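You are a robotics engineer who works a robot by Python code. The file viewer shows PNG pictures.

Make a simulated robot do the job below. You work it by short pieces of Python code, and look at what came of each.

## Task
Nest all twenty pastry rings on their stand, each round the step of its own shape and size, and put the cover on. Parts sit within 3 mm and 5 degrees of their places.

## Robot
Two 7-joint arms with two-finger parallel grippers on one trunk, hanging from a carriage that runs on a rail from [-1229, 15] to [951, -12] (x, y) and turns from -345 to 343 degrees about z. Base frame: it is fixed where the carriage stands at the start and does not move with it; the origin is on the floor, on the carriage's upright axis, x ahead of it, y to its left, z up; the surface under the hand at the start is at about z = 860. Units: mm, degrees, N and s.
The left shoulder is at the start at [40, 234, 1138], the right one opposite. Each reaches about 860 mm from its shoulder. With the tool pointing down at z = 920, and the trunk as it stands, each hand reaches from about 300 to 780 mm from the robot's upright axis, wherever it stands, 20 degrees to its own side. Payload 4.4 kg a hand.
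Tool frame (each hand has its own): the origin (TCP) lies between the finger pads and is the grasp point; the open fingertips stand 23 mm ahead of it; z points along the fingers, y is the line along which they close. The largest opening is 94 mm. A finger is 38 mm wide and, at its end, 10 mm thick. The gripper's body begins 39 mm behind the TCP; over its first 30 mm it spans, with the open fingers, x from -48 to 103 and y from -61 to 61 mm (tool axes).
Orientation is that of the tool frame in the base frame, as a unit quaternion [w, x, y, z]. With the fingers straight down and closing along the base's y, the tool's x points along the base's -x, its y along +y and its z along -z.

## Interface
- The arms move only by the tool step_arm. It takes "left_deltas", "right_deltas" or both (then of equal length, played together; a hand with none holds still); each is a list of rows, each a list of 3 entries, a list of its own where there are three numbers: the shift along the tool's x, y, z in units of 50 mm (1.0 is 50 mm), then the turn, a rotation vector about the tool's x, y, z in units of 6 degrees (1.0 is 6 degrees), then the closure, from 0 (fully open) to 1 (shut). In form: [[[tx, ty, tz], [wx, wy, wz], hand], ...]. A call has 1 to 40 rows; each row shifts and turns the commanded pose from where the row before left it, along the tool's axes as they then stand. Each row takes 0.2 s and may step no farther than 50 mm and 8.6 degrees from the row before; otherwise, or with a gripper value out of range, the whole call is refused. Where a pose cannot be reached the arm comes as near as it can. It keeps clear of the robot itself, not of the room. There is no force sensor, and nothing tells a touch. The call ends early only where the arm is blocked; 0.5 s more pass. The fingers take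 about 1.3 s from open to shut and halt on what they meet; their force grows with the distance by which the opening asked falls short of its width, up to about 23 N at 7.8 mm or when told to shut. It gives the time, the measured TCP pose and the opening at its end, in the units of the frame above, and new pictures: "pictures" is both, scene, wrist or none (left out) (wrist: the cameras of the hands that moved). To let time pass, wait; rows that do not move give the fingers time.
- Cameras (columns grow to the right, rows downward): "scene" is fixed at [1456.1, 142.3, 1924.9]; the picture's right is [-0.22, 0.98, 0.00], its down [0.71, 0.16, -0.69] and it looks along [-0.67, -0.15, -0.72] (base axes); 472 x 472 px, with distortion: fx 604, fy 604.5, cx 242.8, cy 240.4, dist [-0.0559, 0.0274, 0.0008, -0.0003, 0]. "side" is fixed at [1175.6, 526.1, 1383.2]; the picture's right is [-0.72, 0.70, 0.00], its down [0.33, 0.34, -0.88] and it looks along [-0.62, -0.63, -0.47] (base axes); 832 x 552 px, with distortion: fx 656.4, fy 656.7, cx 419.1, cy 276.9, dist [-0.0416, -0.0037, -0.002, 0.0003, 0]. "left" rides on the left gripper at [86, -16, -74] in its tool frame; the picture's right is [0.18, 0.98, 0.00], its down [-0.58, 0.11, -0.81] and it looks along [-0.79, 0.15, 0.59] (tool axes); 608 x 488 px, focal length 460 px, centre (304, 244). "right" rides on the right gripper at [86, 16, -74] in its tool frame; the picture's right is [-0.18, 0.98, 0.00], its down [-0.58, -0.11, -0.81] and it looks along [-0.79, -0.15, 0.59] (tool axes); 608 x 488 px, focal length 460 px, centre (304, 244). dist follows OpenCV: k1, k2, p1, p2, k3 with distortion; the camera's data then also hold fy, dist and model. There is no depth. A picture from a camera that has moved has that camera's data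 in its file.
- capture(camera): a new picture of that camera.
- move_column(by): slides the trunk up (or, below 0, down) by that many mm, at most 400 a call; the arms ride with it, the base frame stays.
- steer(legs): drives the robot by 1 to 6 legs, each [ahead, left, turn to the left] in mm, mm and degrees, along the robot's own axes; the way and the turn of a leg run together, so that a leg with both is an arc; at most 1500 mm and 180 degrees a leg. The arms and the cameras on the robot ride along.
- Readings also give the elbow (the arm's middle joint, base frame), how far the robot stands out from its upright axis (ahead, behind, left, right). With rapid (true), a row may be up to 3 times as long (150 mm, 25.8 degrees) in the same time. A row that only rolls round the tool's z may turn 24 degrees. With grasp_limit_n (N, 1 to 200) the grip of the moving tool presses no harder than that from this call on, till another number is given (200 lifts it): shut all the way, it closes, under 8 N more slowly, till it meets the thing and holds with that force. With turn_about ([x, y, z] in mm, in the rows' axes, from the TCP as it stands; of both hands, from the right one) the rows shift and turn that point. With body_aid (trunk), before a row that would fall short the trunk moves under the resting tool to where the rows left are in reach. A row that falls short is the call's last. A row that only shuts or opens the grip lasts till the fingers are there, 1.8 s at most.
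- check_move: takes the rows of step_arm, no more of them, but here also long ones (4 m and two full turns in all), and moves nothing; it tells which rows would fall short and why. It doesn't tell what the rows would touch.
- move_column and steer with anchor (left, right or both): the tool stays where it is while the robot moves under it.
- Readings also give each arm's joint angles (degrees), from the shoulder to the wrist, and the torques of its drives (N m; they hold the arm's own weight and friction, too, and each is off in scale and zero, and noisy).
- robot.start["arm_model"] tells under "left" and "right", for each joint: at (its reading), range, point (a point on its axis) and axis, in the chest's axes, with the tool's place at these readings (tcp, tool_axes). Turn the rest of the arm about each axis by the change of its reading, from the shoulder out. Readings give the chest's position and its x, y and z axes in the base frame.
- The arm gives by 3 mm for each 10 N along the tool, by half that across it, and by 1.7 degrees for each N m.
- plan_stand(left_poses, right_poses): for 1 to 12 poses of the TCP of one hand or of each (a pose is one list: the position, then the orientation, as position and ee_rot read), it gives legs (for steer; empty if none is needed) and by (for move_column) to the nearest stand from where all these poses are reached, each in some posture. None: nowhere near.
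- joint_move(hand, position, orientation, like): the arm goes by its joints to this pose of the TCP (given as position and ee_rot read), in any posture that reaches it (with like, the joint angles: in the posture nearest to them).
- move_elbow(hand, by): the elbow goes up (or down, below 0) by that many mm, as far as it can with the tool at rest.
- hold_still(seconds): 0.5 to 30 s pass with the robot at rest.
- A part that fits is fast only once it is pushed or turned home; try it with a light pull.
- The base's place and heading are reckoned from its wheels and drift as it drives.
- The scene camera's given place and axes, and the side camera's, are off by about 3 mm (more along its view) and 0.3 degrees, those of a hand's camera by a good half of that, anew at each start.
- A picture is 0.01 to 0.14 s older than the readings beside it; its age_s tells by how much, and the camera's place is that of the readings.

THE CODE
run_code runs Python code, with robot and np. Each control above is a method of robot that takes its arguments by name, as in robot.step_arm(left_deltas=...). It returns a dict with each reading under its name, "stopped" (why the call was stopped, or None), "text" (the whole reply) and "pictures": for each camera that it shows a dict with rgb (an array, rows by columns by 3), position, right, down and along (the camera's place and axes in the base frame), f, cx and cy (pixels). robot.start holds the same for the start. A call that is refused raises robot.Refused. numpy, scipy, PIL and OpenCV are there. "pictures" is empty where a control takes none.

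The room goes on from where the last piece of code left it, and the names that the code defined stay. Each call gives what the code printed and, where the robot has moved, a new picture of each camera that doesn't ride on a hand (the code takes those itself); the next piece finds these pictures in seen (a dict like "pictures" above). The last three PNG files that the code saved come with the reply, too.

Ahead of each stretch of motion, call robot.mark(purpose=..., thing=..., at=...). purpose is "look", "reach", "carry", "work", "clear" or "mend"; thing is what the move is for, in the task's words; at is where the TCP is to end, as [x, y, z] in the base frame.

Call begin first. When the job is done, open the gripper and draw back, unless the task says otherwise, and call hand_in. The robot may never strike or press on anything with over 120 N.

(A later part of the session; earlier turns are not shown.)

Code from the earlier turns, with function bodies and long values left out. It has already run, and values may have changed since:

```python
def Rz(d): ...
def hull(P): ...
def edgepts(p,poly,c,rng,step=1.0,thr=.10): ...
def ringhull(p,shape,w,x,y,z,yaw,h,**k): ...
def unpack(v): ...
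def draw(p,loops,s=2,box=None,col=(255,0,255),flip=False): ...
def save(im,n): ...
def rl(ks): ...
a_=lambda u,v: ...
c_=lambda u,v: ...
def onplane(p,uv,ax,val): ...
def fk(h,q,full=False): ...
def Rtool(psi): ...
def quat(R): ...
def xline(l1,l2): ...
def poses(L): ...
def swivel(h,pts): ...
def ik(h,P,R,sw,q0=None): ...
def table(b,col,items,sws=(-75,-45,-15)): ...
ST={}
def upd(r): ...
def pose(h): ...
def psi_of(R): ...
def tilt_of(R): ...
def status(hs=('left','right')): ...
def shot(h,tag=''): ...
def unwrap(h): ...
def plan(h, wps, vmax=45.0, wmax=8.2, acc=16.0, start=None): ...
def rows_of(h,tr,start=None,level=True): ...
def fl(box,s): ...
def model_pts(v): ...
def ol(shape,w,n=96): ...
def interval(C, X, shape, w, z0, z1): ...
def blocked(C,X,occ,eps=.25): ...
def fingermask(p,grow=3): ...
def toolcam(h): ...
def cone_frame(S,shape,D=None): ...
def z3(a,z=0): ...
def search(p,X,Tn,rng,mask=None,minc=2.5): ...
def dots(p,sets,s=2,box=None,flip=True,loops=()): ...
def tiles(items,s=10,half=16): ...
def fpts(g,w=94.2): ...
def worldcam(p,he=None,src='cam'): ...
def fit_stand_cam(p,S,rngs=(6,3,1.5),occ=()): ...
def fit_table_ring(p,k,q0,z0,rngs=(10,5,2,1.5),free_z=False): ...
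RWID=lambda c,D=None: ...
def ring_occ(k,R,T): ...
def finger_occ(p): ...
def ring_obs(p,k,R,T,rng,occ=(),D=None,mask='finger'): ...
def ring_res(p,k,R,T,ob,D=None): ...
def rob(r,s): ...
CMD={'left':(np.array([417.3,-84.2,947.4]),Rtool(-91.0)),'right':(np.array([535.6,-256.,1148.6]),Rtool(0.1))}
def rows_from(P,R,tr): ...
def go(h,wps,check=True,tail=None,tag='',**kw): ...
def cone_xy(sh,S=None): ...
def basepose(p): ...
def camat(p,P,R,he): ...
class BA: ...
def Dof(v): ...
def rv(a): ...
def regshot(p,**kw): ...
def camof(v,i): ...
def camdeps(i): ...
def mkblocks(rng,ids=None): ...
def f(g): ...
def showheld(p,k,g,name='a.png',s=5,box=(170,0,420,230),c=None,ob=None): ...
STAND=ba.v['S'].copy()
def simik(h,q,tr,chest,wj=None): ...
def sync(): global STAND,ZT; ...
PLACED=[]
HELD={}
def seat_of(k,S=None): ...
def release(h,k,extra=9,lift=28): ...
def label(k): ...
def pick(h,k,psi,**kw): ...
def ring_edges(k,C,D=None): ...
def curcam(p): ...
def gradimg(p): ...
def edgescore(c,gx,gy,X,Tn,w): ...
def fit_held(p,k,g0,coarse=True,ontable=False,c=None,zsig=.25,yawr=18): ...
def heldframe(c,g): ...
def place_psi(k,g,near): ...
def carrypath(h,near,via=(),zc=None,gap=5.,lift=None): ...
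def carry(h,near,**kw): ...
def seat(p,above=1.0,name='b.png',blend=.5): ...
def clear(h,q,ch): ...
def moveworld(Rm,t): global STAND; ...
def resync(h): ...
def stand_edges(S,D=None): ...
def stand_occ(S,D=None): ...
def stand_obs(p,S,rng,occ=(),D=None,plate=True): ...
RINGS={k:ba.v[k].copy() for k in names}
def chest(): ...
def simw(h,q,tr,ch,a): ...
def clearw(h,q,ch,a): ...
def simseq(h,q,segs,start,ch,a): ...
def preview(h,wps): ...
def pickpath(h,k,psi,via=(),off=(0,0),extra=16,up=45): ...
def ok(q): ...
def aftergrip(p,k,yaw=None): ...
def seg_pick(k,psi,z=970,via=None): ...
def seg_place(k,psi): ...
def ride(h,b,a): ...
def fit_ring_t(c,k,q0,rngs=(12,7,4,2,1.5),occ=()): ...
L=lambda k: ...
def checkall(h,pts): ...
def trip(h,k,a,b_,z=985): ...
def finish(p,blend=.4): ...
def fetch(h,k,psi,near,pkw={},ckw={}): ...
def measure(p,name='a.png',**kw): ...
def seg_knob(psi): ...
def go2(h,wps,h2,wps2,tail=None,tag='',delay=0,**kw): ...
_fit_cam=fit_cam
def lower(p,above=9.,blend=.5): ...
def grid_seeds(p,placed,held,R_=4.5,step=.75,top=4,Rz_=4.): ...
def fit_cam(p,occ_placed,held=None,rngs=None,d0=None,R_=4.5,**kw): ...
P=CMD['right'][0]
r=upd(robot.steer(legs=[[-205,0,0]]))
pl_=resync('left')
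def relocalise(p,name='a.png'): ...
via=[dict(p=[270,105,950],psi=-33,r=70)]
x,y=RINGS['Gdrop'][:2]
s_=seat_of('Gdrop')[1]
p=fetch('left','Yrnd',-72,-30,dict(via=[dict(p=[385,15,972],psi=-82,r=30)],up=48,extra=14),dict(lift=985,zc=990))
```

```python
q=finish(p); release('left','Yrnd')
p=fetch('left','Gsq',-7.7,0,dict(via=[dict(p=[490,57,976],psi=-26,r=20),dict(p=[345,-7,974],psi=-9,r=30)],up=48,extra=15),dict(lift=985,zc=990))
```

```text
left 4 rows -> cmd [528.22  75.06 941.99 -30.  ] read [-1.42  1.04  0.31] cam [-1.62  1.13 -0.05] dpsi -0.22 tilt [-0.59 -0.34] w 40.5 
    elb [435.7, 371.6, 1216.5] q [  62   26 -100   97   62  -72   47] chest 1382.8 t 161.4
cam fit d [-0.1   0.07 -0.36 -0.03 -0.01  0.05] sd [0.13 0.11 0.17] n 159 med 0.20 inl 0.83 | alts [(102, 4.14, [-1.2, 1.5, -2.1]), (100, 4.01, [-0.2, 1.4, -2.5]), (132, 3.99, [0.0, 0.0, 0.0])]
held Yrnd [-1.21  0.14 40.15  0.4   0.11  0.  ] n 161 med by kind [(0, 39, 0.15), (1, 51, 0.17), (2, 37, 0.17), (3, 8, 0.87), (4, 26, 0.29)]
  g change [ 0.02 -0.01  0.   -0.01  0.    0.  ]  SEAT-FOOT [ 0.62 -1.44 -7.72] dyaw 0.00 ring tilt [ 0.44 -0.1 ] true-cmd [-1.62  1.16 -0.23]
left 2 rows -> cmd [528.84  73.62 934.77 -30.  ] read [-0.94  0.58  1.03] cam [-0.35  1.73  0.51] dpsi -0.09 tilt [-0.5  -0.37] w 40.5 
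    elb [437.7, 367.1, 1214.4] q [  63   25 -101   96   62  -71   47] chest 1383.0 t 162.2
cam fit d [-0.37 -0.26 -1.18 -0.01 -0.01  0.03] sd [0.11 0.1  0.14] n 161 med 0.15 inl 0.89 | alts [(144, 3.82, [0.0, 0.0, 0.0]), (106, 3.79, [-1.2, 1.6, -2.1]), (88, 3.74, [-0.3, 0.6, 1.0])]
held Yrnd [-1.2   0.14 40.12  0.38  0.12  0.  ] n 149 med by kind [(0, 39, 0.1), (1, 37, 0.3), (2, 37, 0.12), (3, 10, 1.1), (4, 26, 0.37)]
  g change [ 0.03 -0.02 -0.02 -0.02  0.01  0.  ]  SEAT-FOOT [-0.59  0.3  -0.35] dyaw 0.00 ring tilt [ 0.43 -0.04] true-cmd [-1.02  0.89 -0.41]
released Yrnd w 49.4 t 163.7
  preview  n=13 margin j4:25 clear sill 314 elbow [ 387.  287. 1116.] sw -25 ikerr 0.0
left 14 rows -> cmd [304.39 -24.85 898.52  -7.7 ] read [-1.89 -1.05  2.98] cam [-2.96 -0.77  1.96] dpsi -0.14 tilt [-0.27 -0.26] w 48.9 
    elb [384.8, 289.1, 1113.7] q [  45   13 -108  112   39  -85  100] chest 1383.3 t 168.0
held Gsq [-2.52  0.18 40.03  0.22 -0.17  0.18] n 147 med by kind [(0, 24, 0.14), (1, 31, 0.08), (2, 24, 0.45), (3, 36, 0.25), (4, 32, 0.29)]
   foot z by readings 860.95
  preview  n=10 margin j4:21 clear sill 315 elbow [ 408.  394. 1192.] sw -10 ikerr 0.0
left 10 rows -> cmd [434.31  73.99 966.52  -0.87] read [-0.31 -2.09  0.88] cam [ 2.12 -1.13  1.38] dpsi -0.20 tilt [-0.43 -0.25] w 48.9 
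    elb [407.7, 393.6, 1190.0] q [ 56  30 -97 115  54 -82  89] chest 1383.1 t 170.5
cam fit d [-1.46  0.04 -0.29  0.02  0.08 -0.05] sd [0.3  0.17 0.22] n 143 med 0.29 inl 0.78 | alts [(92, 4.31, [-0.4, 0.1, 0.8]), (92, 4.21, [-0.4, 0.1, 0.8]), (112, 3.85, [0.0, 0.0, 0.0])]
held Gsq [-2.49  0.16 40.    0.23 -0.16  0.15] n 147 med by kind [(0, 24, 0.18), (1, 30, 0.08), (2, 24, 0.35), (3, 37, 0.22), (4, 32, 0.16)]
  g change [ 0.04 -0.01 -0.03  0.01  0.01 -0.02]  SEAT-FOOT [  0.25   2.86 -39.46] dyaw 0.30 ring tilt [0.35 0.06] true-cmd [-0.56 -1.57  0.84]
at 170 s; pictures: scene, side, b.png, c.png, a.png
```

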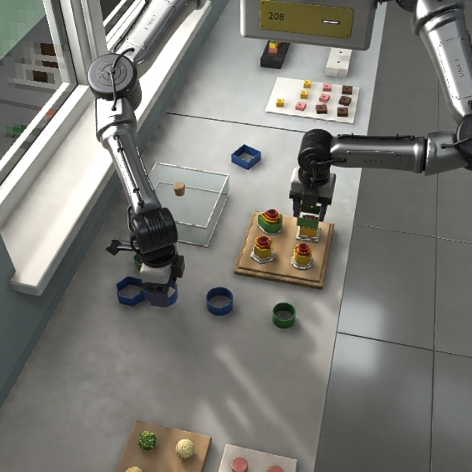

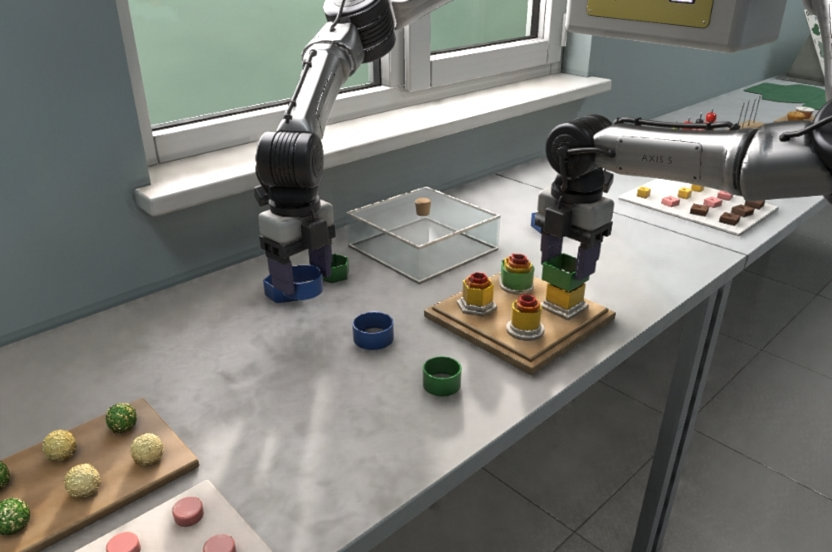

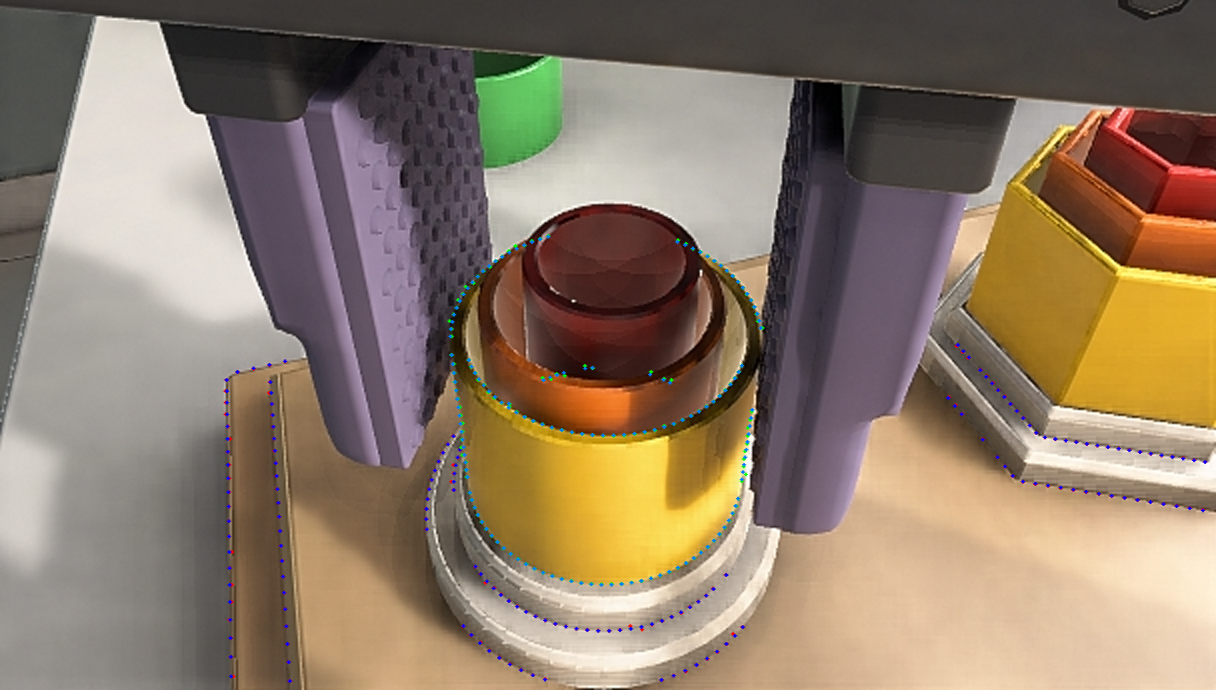

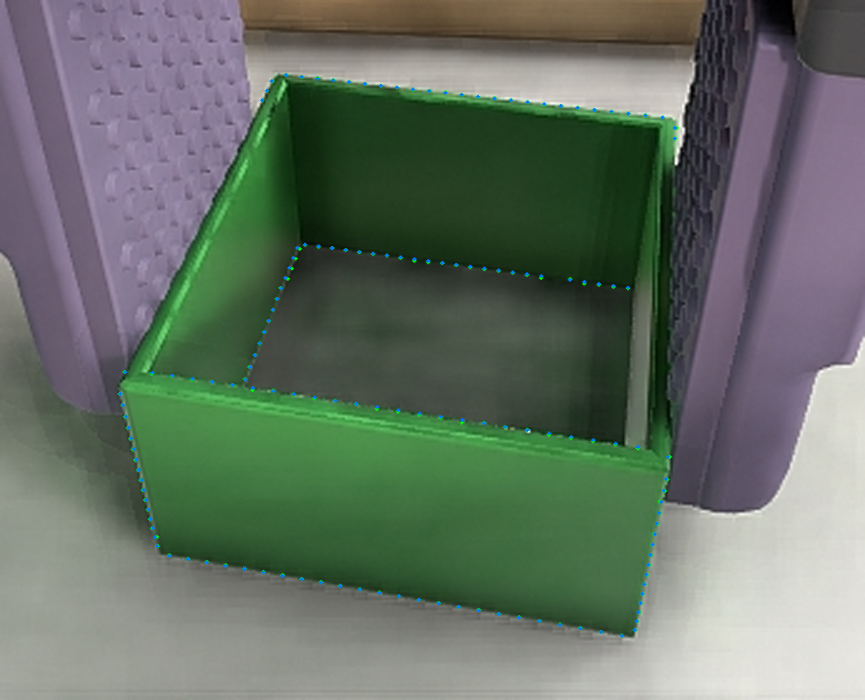

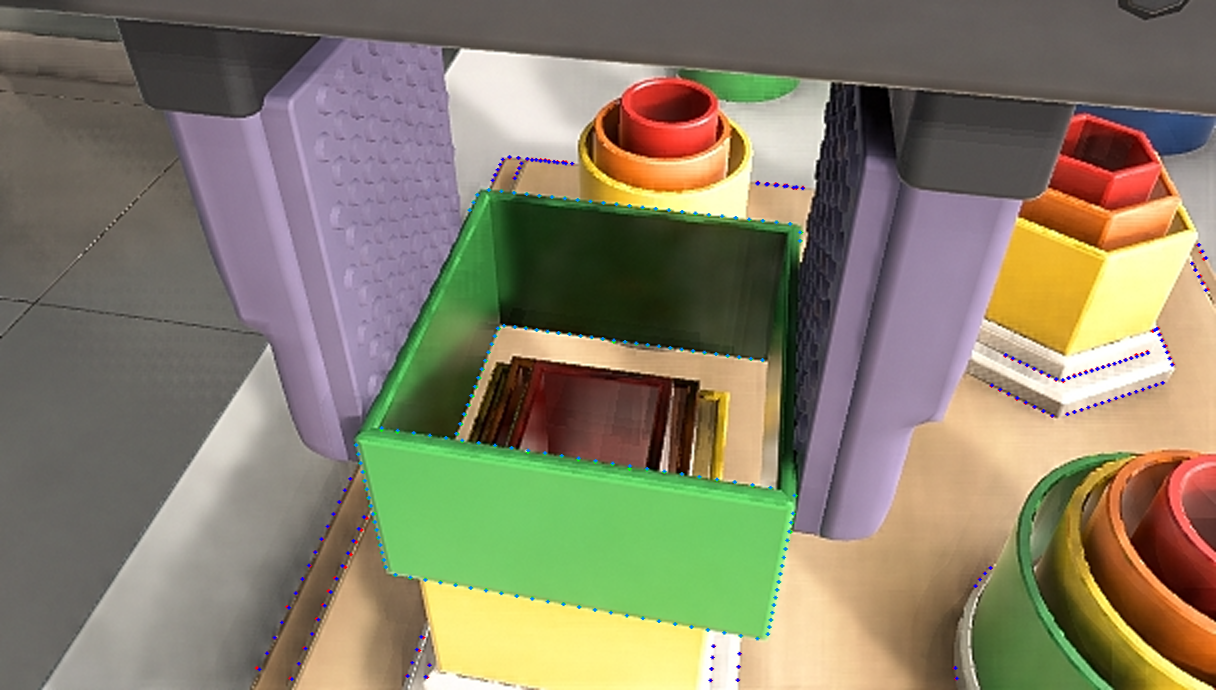

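```python
q=finish(p,blend=.65); release('left','Gsq')
print(RINGS['Bsq']); trip('left','Bsq',-24.7,-1,988)
p=fetch('left','Bsq',-24.7,0,dict(via=[dict(p=[400,47,974],psi=-4,r=20),dict(p=[215,-103,965],psi=-22,r=40)],up=42,extra=16),dict(lift=955,via=[dict(p=[320,-18,988],psi=-11,r=60)],zc=988))
```

```text
left 4 rows -> cmd [434.63  75.46 936.06  -0.58] read [-1.73 -0.66 -1.36] cam [-0.6  -0.59 -1.37] dpsi -0.11 tilt [-0.5  -0.23] w 48.9 
    elb [397.8, 390.1, 1176.1] q [ 53  30 -98 112  51 -79  87] chest 1383.1 t 171.7
cam fit d [-0.68  0.61  1.73  0.04  0.18 -0.01] sd [0.11 0.12 0.16] n 195 med 0.31 inl 0.73 | alts [(142, 4.11, [0.0, 0.0, 0.0]), (142, 3.96, [0.0, -0.0, -0.0]), (139, 3.81, [-2.3, 0.3, 0.6])]
held Gsq [-2.49  0.2  39.93  0.28 -0.24  0.17] n 120 med by kind [(0, 24, 0.1), (1, 30, 0.39), (2, 24, 0.26), (3, 10, 0.56), (4, 32, 0.14)]
  g change [ 0.01  0.03 -0.08  0.06 -0.07  0.  ]  SEAT-FOOT [ 1.31 -0.21 -8.52] dyaw -0.16 ring tilt [0.49 0.02] true-cmd [-1.84 -0.02  0.36]
left 2 rows -> cmd [435.94  75.26 928.04  -0.74] read [-0.94 -1.56  2.66] cam [-1.52 -1.24  0.67] dpsi 0.13 tilt [-0.57 -0.13] w 48.9 
    elb [399.4, 393.7, 1174.3] q [ 53  29 -98 110  50 -79  87] chest 1383.1 t 172.4
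cam fit d [-0.41  0.98 -0.5  -0.03  0.1  -0.01] sd [0.09 0.11 0.13] n 185 med 0.25 inl 0.73 | alts [(130, 4.17, [-0.2, 0.1, 0.4]), (132, 3.86, [-2.6, 0.3, 1.1]), (135, 3.78, [0.0, 0.0, 0.0])]
held Gsq [-2.47  0.19 39.94  0.28 -0.16  0.19] n 124 med by kind [(0, 24, 0.14), (1, 19, 0.49), (2, 24, 0.53), (3, 25, 0.25), (4, 32, 0.2)]
  g change [ 0.03  0.02 -0.07  0.05  0.01  0.03]  SEAT-FOOT [-0.2   0.38 -1.38] dyaw -0.29 ring tilt [ 0.45 -0.01] true-cmd [-1.64 -0.42  1.17]
released Gsq w 57.9 t 174.1
[ 173.07 -135.72   65.29]
every row is in reach
  preview  n=14 margin j2:13 clear sill 204 elbow [ 340.  144. 1085.] sw -37 ikerr 0.0
left 15 rows -> cmd [ 173.07 -135.72  898.12  -24.7 ] read [-1.87 -1.98  4.48] cam [-1.77 -1.54  4.3 ] dpsi 0.11 tilt [-0.43 -0.41] w 58.1 
    elb [343.2, 144.2, 1084.1] q [  38  -10 -117  102   37  -90  100] chest 1382.6 t 178.6
held Bsq [-0.68  0.19 42.11  0.61 -0.3  -0.01] n 146 med by kind [(0, 17, 0.1), (1, 39, 0.37), (2, 24, 0.35), (3, 38, 0.2), (4, 28, 0.11)]
   foot z by readings 860.4
  preview  n=14 margin j2:13 clear sill 205 elbow [ 407.  394. 1187.] sw -11 ikerr 0.0
left 14 rows -> cmd [436.47  74.44 962.18  -0.69] read [-0.17  0.66  1.12] cam [-0.99  0.17 -0.22] dpsi -0.33 tilt [-0.3  -0.36] w 58.1 
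    elb [405.9, 395.4, 1186.1] q [ 55  30 -96 115  53 -82  88] chest 1383.5 t 181.9
cam fit d [ 0.28 -0.08  0.23 -0.01  0.06  0.01] sd [0.3  0.24 0.25] n 110 med 0.22 inl 0.91 | alts [(100, 4.38, [0.0, 0.0, 0.0]), (100, 4.29, [0.0, -0.0, -0.0]), (76, 3.98, [-0.5, 0.4, 0.5])]
held Bsq [-0.34  0.25 41.84  0.56 -0.33 -0.11] n 148 med by kind [(0, 17, 0.08), (1, 39, 0.22), (2, 24, 0.6), (3, 40, 0.18), (4, 28, 0.17)]
  g change [ 0.35  0.06 -0.26 -0.05 -0.03 -0.1 ]  SEAT-FOOT [ -0.3    0.48 -39.03] dyaw 0.44 ring tilt [ 0.   -0.21] true-cmd [-0.3   0.33  0.68]
at 182 s; pictures: scene, side, b.png, c.png, a.png
```

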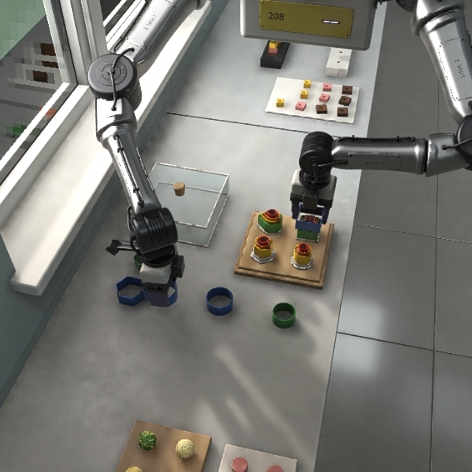

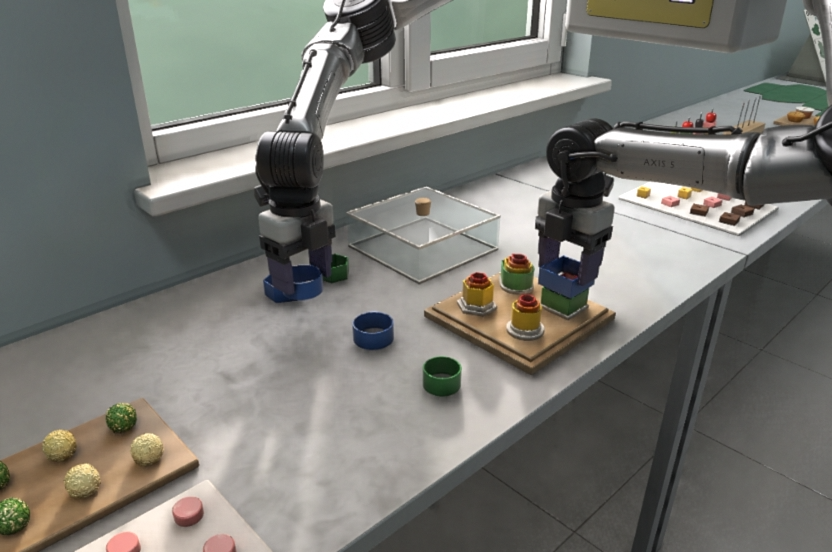

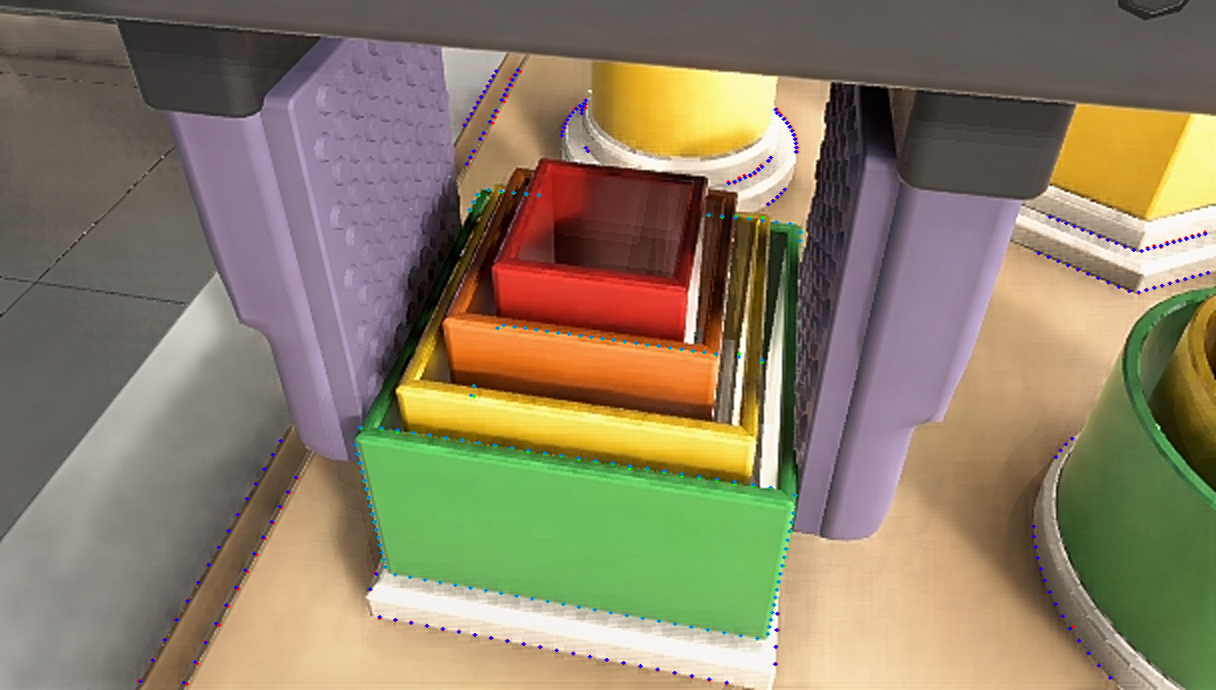

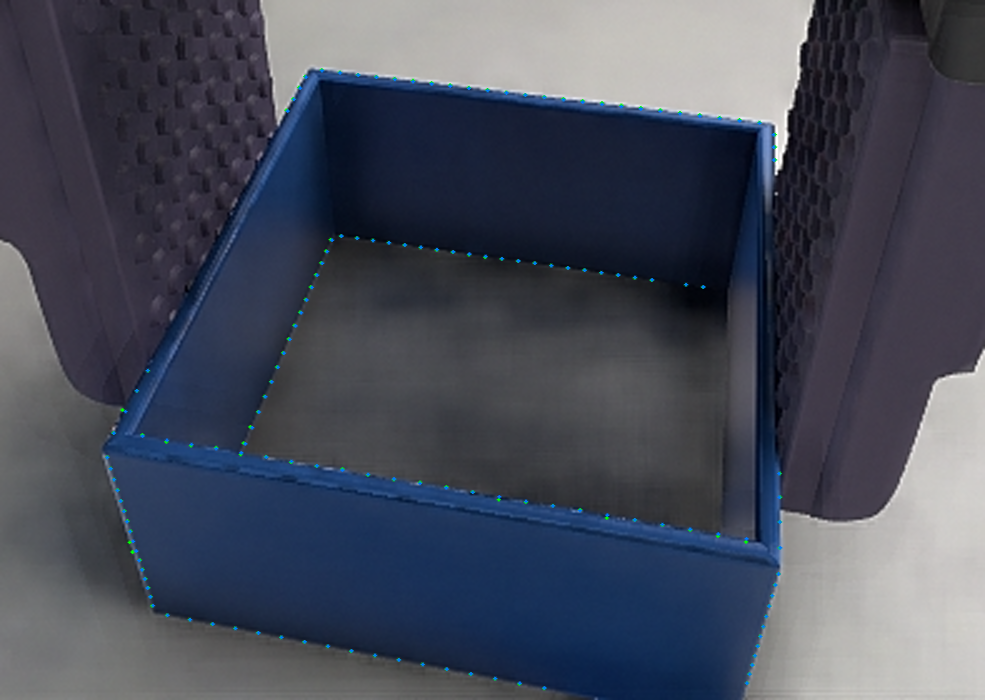

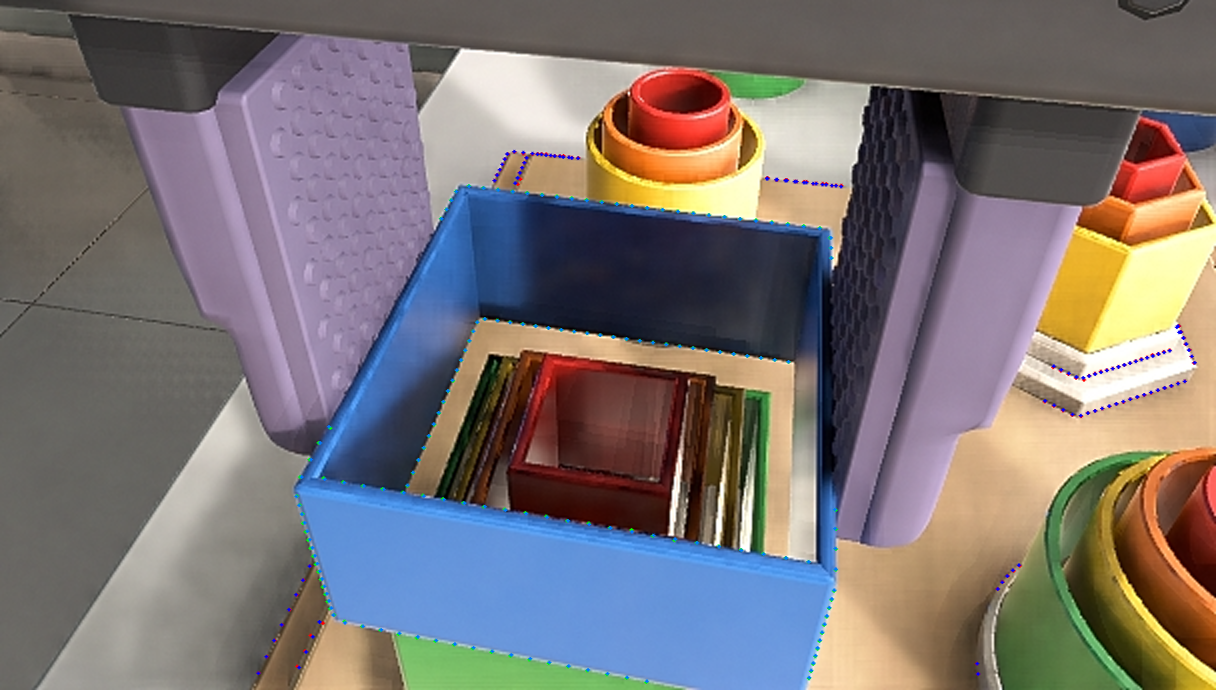

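```python
def fit_cam(p,occ_placed,held=None,rngs=None,d0=None,R_=4.5,**kw):
    import io,contextlib
    res=[]; bp=basepose(p)[0]
    for d,s_ in grid_seeds(p,occ_placed,held,R_=R_,top=4):
        f=io.StringIO()
        with contextlib.redirect_stdout(f): out=_fit_cam(p,occ_placed,held,rngs=(2.5,2,1.5,1.5),d0=np.r_[d,0,0,0],**kw)
        n=int((np.linalg.norm(out[1]-out[2],axis=1)<.6).sum()); res.append((n,out,f.getvalue(),round(float(s_),2),n-2*((out[0]['TP']-bp)**2).sum()))
    best=max(res,key=lambda r:r[4]); print(best[2].strip(),'| alts',[(r[0],r[3],(r[1][0]['TP']-best[1][0]['TP']).round(1).tolist()) for r in res]); return best[1]
p2_=lower(p,above=9.5,blend=.65)
```

```text
left 3 rows -> cmd [436.57  74.78 932.87  -0.25] read [-0.17  1.82  1.23] cam [-0.8   0.44 -0.4 ] dpsi -0.24 tilt [-0.28 -0.42] w 58.1 
    elb [397.5, 392.9, 1174.4] q [ 52  30 -97 111  50 -79  86] chest 1383.5 t 182.9
cam fit d [-0.89  0.38  0.97  0.05  0.19 -0.07] sd [0.11 0.13 0.17] n 172 med 0.34 inl 0.75 | alts [(124, 4.05, [0.0, -0.0, -0.0]), (124, 3.97, [0.0, -0.0, -0.1]), (123, 3.78, [0.0, -0.0, -0.0]), (128, 3.78, [0.0, 0.0, 0.0])]
held Bsq [-0.6   0.21 41.94  0.58 -0.37 -0.07] n 129 med by kind [(0, 17, 0.1), (1, 39, 0.23), (2, 24, 0.19), (3, 21, 0.76), (4, 28, 0.1)]
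  g change [-0.09 -0.01 -0.03 -0.01 -0.06 -0.01]  SEAT-FOOT [  0.81  -1.03 -10.43] dyaw -0.03 ring tilt [ 0.18 -0.2 ] true-cmd [-1.38  1.51  1.38]
at 183 s; pictures: scene, side, a.png
```

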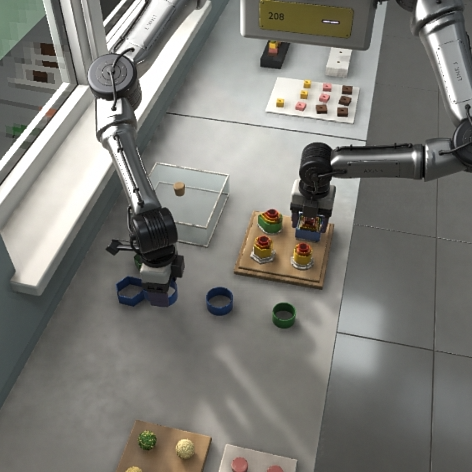

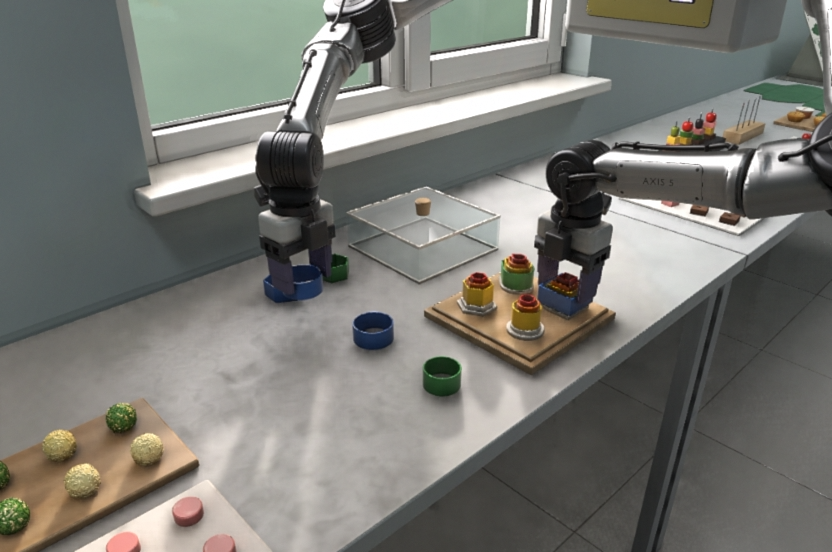

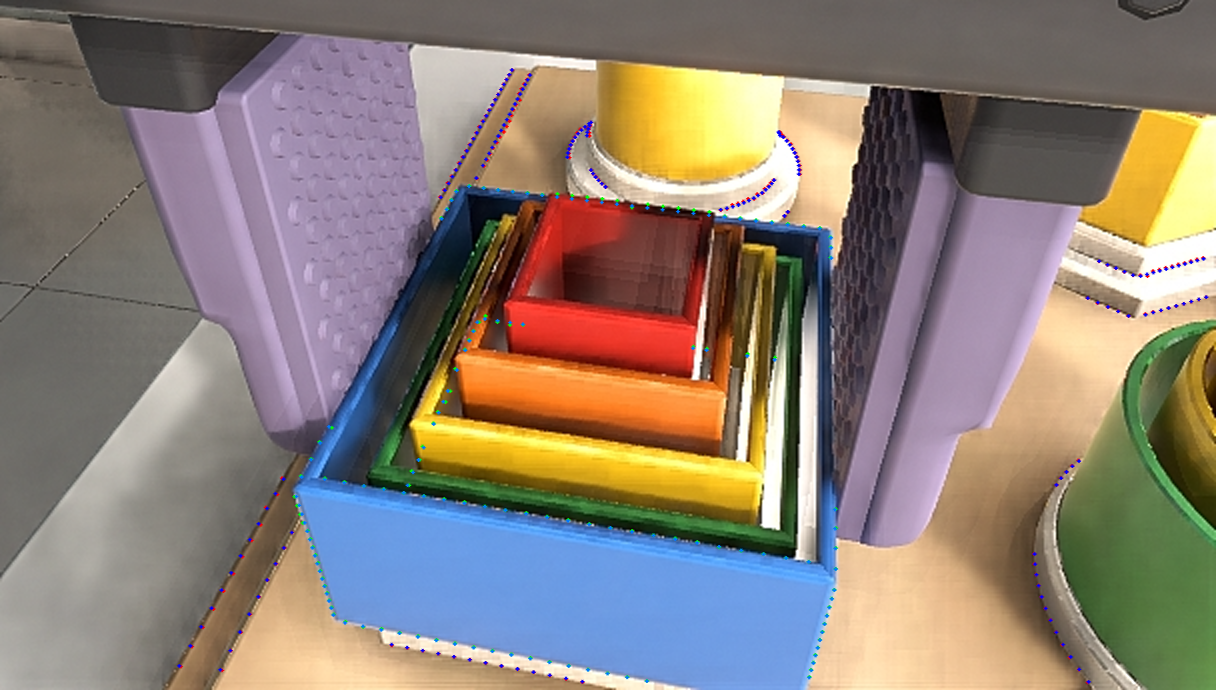

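```python
q=seat(p2_,blend=0,above=.3); ok(q); release('left','Bsq')
print(RINGS['Grnd']); trip('left','Grnd',-15,-30,988)
p=fetch('left','Grnd',-15,-30,dict(via=[dict(p=[470,73,978],psi=-2,r=20),dict(p=[630,62,976],psi=-13,r=30)],up=48,extra=15),dict(lift=985,zc=990))
```

```text
left 2 rows -> cmd [437.38  73.75 922.74  -0.28] read [-1.38 -0.05  1.06] cam [-0.29 -0.1   1.03] dpsi -0.25 tilt [-0.28 -0.43] w 58.1 
    elb [395.0, 389.5, 1170.8] q [ 52  29 -97 110  49 -78  86] chest 1383.5 t 183.5
cam fit d [-1.02  1.1   0.86 -0.    0.13 -0.03] sd [0.22 0.13 0.13] n 137 med 0.32 inl 0.78 | alts [(103, 3.93, [0.0, 0.0, -0.0]), (103, 3.77, [0.0, 0.0, -0.0]), (103, 3.61, [0.0, 0.0, 0.0]), (107, 3.45, [0.0, 0.0, 0.0])]
held Bsq [-0.45  0.28 41.85  0.6  -0.34 -0.01] n 113 med by kind [(0, 17, 0.22), (1, 29, 0.5), (2, 24, 0.11), (3, 15, 1.02), (4, 28, 0.32)]
  g change [ 0.06  0.05 -0.12  0.01 -0.03  0.05]  SEAT-FOOT [ 0.5   0.48 -0.95] dyaw -0.10 ring tilt [ 0.1  -0.15] true-cmd [-1.86  1.03  1.91]
released Bsq w 67.6 t 185.3
[681.44  58.92  13.19]
every row is in reach
  preview  n=12 margin j2:30 clear sill 398 elbow [ 454.  250. 1196.] sw -7 ikerr 0.0
left 13 rows -> cmd [681.44  58.92 897.73 -15.  ] read [-1.44 -1.32 -0.13] cam [-1.05 -0.7   0.85] dpsi 0.12 tilt [-0.34  0.02] w 49.4 
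    elb [453.5, 253.7, 1196.3] q [ 60   8 -90  49  70 -68  31] chest 1382.3 t 189.4
held Grnd [-1.42 -0.01 37.45  0.05 -0.36 -0.  ] n 184 med by kind [(0, 38, 0.1), (1, 52, 0.08), (2, 36, 0.24), (3, 35, 0.17), (4, 23, 0.39)]
   foot z by readings 860.63
  preview  n=10 margin j2:32 clear sill 399 elbow [ 434.  374. 1215.] sw -6 ikerr 0.0
left 10 rows -> cmd [527.98  74.12 963.16 -30.  ] read [-1.48 -0.22  0.44] cam [-0.37  1.12  0.45] dpsi 0.16 tilt [-0.27 -0.2 ] w 49.4 
    elb [434.7, 376.3, 1215.9] q [ 62  27 -96 100  62 -76  48] chest 1382.5 t 192.5
cam fit d [-0.12 -0.44  0.77 -0.02 -0.   -0.08] sd [0.21 0.17 0.16] n 136 med 0.19 inl 0.89 | alts [(109, 4.09, [-0.6, 0.6, 1.0]), (121, 4.03, [0.0, 0.0, 0.0]), (101, 3.83, [-1.3, 1.4, -2.1]), (70, 3.74, [-0.6, 0.6, 1.0])]
held Grnd [-1.48  0.01 37.48  0.03 -0.36 -0.  ] n 188 med by kind [(0, 38, 0.08), (1, 52, 0.12), (2, 36, 0.23), (3, 38, 0.1), (4, 24, 0.1)]
  g change [-0.06  0.03  0.03 -0.03 -0.01  0.  ]  SEAT-FOOT [  0.02   0.84 -39.03] dyaw 0.00 ring tilt [0.01 0.38] true-cmd [-1.04  0.01  1.21]
at 192 s; pictures: scene, side, b.png, c.png, a.png
```

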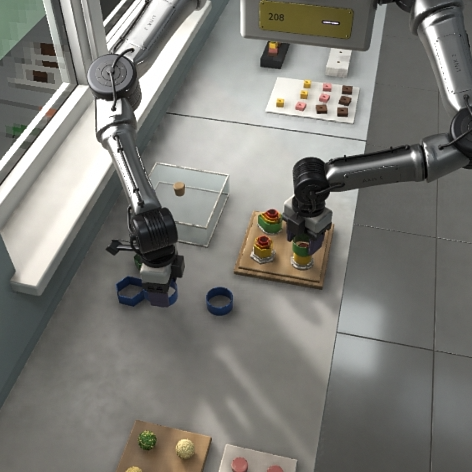

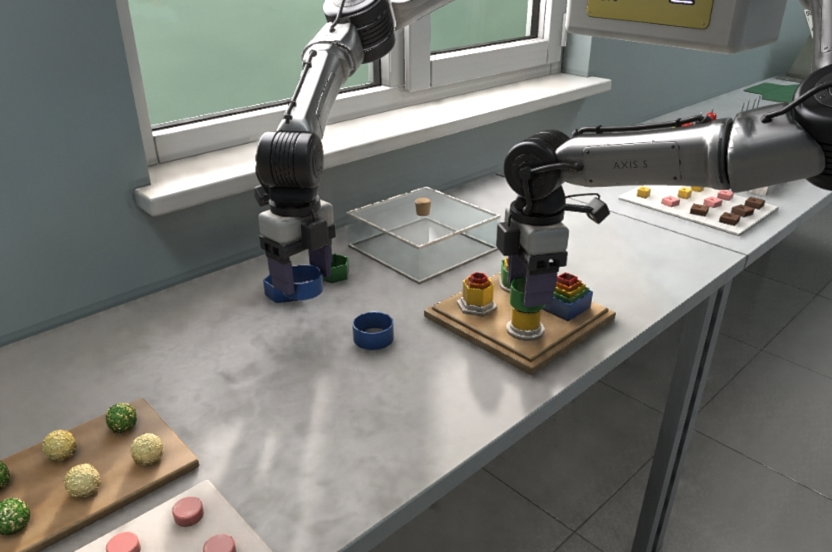

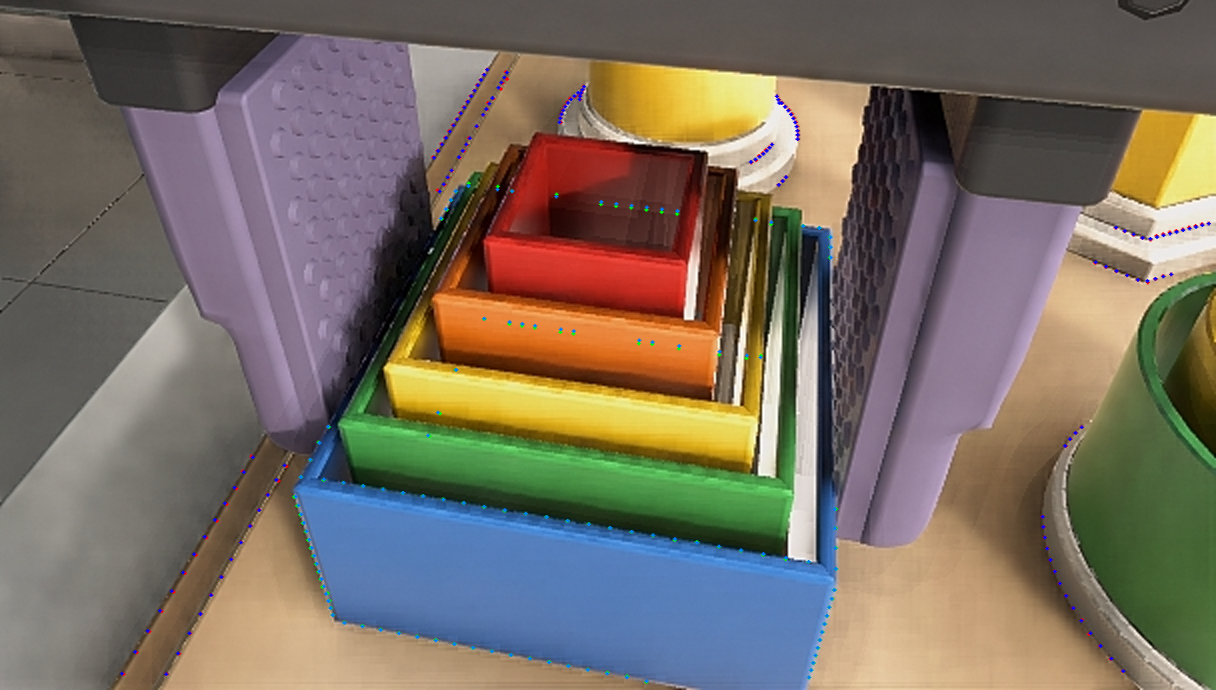

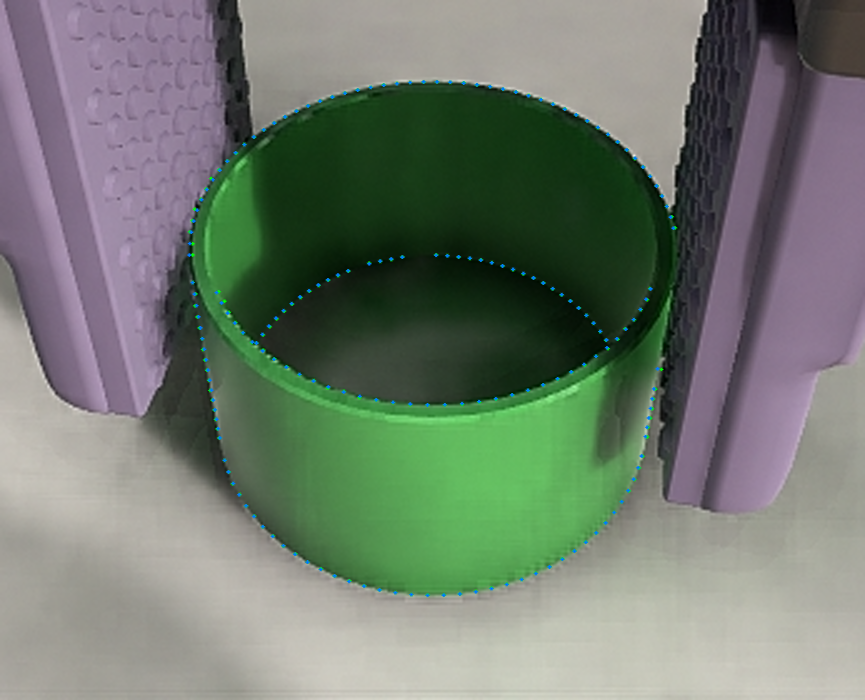

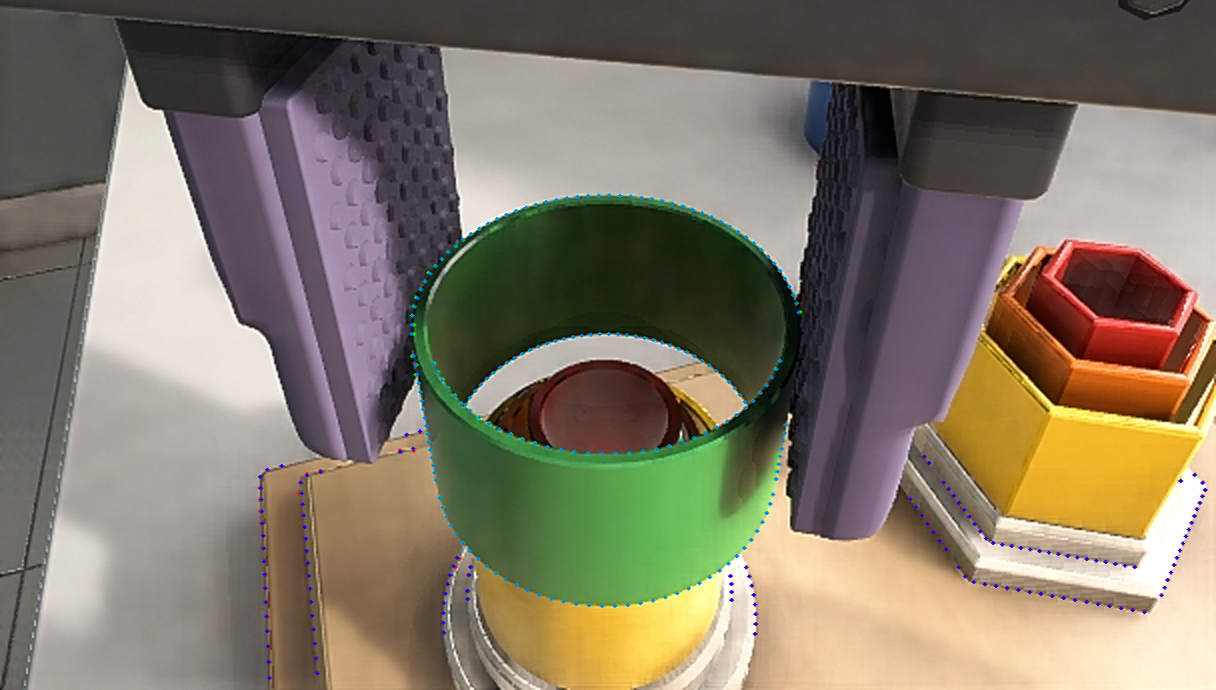

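```python
q=finish(p,blend=.65); release('left','Grnd')
k,g0=HELD['right']; pr_=shot('right','wait'); g,ob,c=fit_held(pr_,k,g0,yawr=9); HELD['right']=(k,g); print('change while waiting',g-g0)
wR=carrypath('right',74,zc=990,gap=6)[1:]; wR=[dict(p=[650,-155,990],psi=90,r=50)]+wR
wL=[dict(p=[522,95,980],r=15),dict(p=[470,275,990],psi=-80)]
preview('right',wR); preview('left',wL); e=wR[-1]['p']
robot.mark(purpose='carry',thing=label('Bdrop'),at=[float(e[0]),float(e[1]),920.])
p=go2('right',wR,'left',wL,tag='hovBdrop'); measure(p)
pl_=shot('left','park'); save(draw(pl_,[],2,(0,0,608,345),flip=True),'c.png')
```

```text
left 3 rows -> cmd [528.09  74.56 933.89 -30.  ] read [-0.89 -0.86  3.01] cam [0.41 0.15 2.56] dpsi 0.13 tilt [-0.34 -0.26] w 49.4 
    elb [429.2, 370.6, 1203.3] q [ 60  26 -97  96  60 -74  46] chest 1382.5 t 193.4
cam fit d [-0.51  0.29 -1.08  0.03 -0.01  0.02] sd [0.13 0.1  0.17] n 136 med 0.14 inl 0.88 | alts [(79, 4.06, [-1.2, 1.6, -2.3]), (80, 4.04, [-3.1, 1.3, -0.8]), (77, 3.86, [-1.1, 1.6, -2.2]), (120, 3.86, [0.0, 0.0, 0.0])]
held Grnd [-1.5   0.01 37.48  0.06 -0.38 -0.  ] n 172 med by kind [(0, 38, 0.11), (1, 52, 0.1), (2, 36, 0.25), (3, 22, 0.54), (4, 24, 0.18)]
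  g change [-0.05  0.01  0.02  0.02 -0.02  0.  ]  SEAT-FOOT [ -0.42   0.47 -10.26] dyaw 0.00 ring tilt [-0.02  0.38] true-cmd [-0.75 -0.07  1.7 ]
left 2 rows -> cmd [527.68  75.03 924.14 -30.  ] read [-1.08 -0.73  1.26] cam [ 0.4  -0.22  2.02] dpsi 0.02 tilt [-0.24 -0.21] w 49.5 
    elb [427.7, 363.5, 1198.3] q [ 59  26 -98  95  60 -73  46] chest 1382.5 t 194.1
cam fit d [-0.65  0.1  -0.03 -0.04  0.02  0.08] sd [0.13 0.1  0.16] n 115 med 0.19 inl 0.95 | alts [(109, 3.73, [0.0, 0.0, 0.0]), (58, 3.71, [-3.2, 1.7, -3.3]), (66, 3.7, [-0.5, 1.6, -2.7]), (66, 3.62, [-1.0, -0.2, 1.2])]
held Grnd [-1.44  0.01 37.41  0.14 -0.32 -0.  ] n 154 med by kind [(0, 37, 0.1), (1, 35, 0.41), (2, 36, 0.23), (3, 17, 0.37), (4, 29, 0.43)]
  g change [ 0.01  0.01 -0.06  0.1   0.04 -0.  ]  SEAT-FOOT [ 0.21  0.26 -0.47] dyaw 0.00 ring tilt [-0.08  0.21] true-cmd [-0.99 -0.38  1.61]
released Grnd w 58.4 t 195.7
held Bdrop [  0.73   0.08  38.1   -0.05   0.08 195.64] n 170 med by kind [(0, 18, 0.05), (1, 54, 0.32), (2, 24, 0.29), (3, 48, 0.06), (4, 26, 0.1)]
change while waiting [ 0.04 -0.04 -0.11 -0.02 -0.04 -0.17]
  preview  n=13 margin j4:32 clear sill 112 elbow [ 447. -329. 1208.] sw -6 ikerr 0.0
  preview  n=11 margin j4:26 clear sill 431 elbow [ 335.  534. 1298.] sw 13 ikerr 0.0
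right 13 rows -> cmd [435.33 -14.05 959.55  73.66] read [-0.93  1.75 -1.25] cam [-1.81  0.06 -0.01] tilt [0.15 0.1 ] w 58.9 elb [441.7, -330.6, 1201.0] | other [469.2 274.9 990.6] [333.2, 536.1, 1297.6] t 198.9
cam fit d [ 1.07  0.53 -1.29 -0.04 -0.06  0.03] sd [0.19 0.18 0.19] n 139 med 0.21 inl 0.96 | alts [(133, 4.59, [0.0, 0.0, 0.0]), (121, 4.27, [0.1, -1.7, 0.9]), (69, 4.04, [-1.1, -0.5, 1.3]), (130, 3.98, [-0.0, 0.0, -0.0])]
held Bdrop [  0.82   0.08  38.03  -0.03   0.07 195.62] n 168 med by kind [(0, 18, 0.11), (1, 54, 0.29), (2, 24, 0.2), (3, 46, 0.08), (4, 26, 0.1)]
  g change [ 0.09  0.   -0.07  0.03 -0.01 -0.02]  SEAT-FOOT [  0.19  -1.42 -37.72] dyaw -0.30 ring tilt [-0.2   0.04] true-cmd [-0.3   1.44 -1.92]
at 199 s; pictures: scene, side, b.png, a.png, c.png
```

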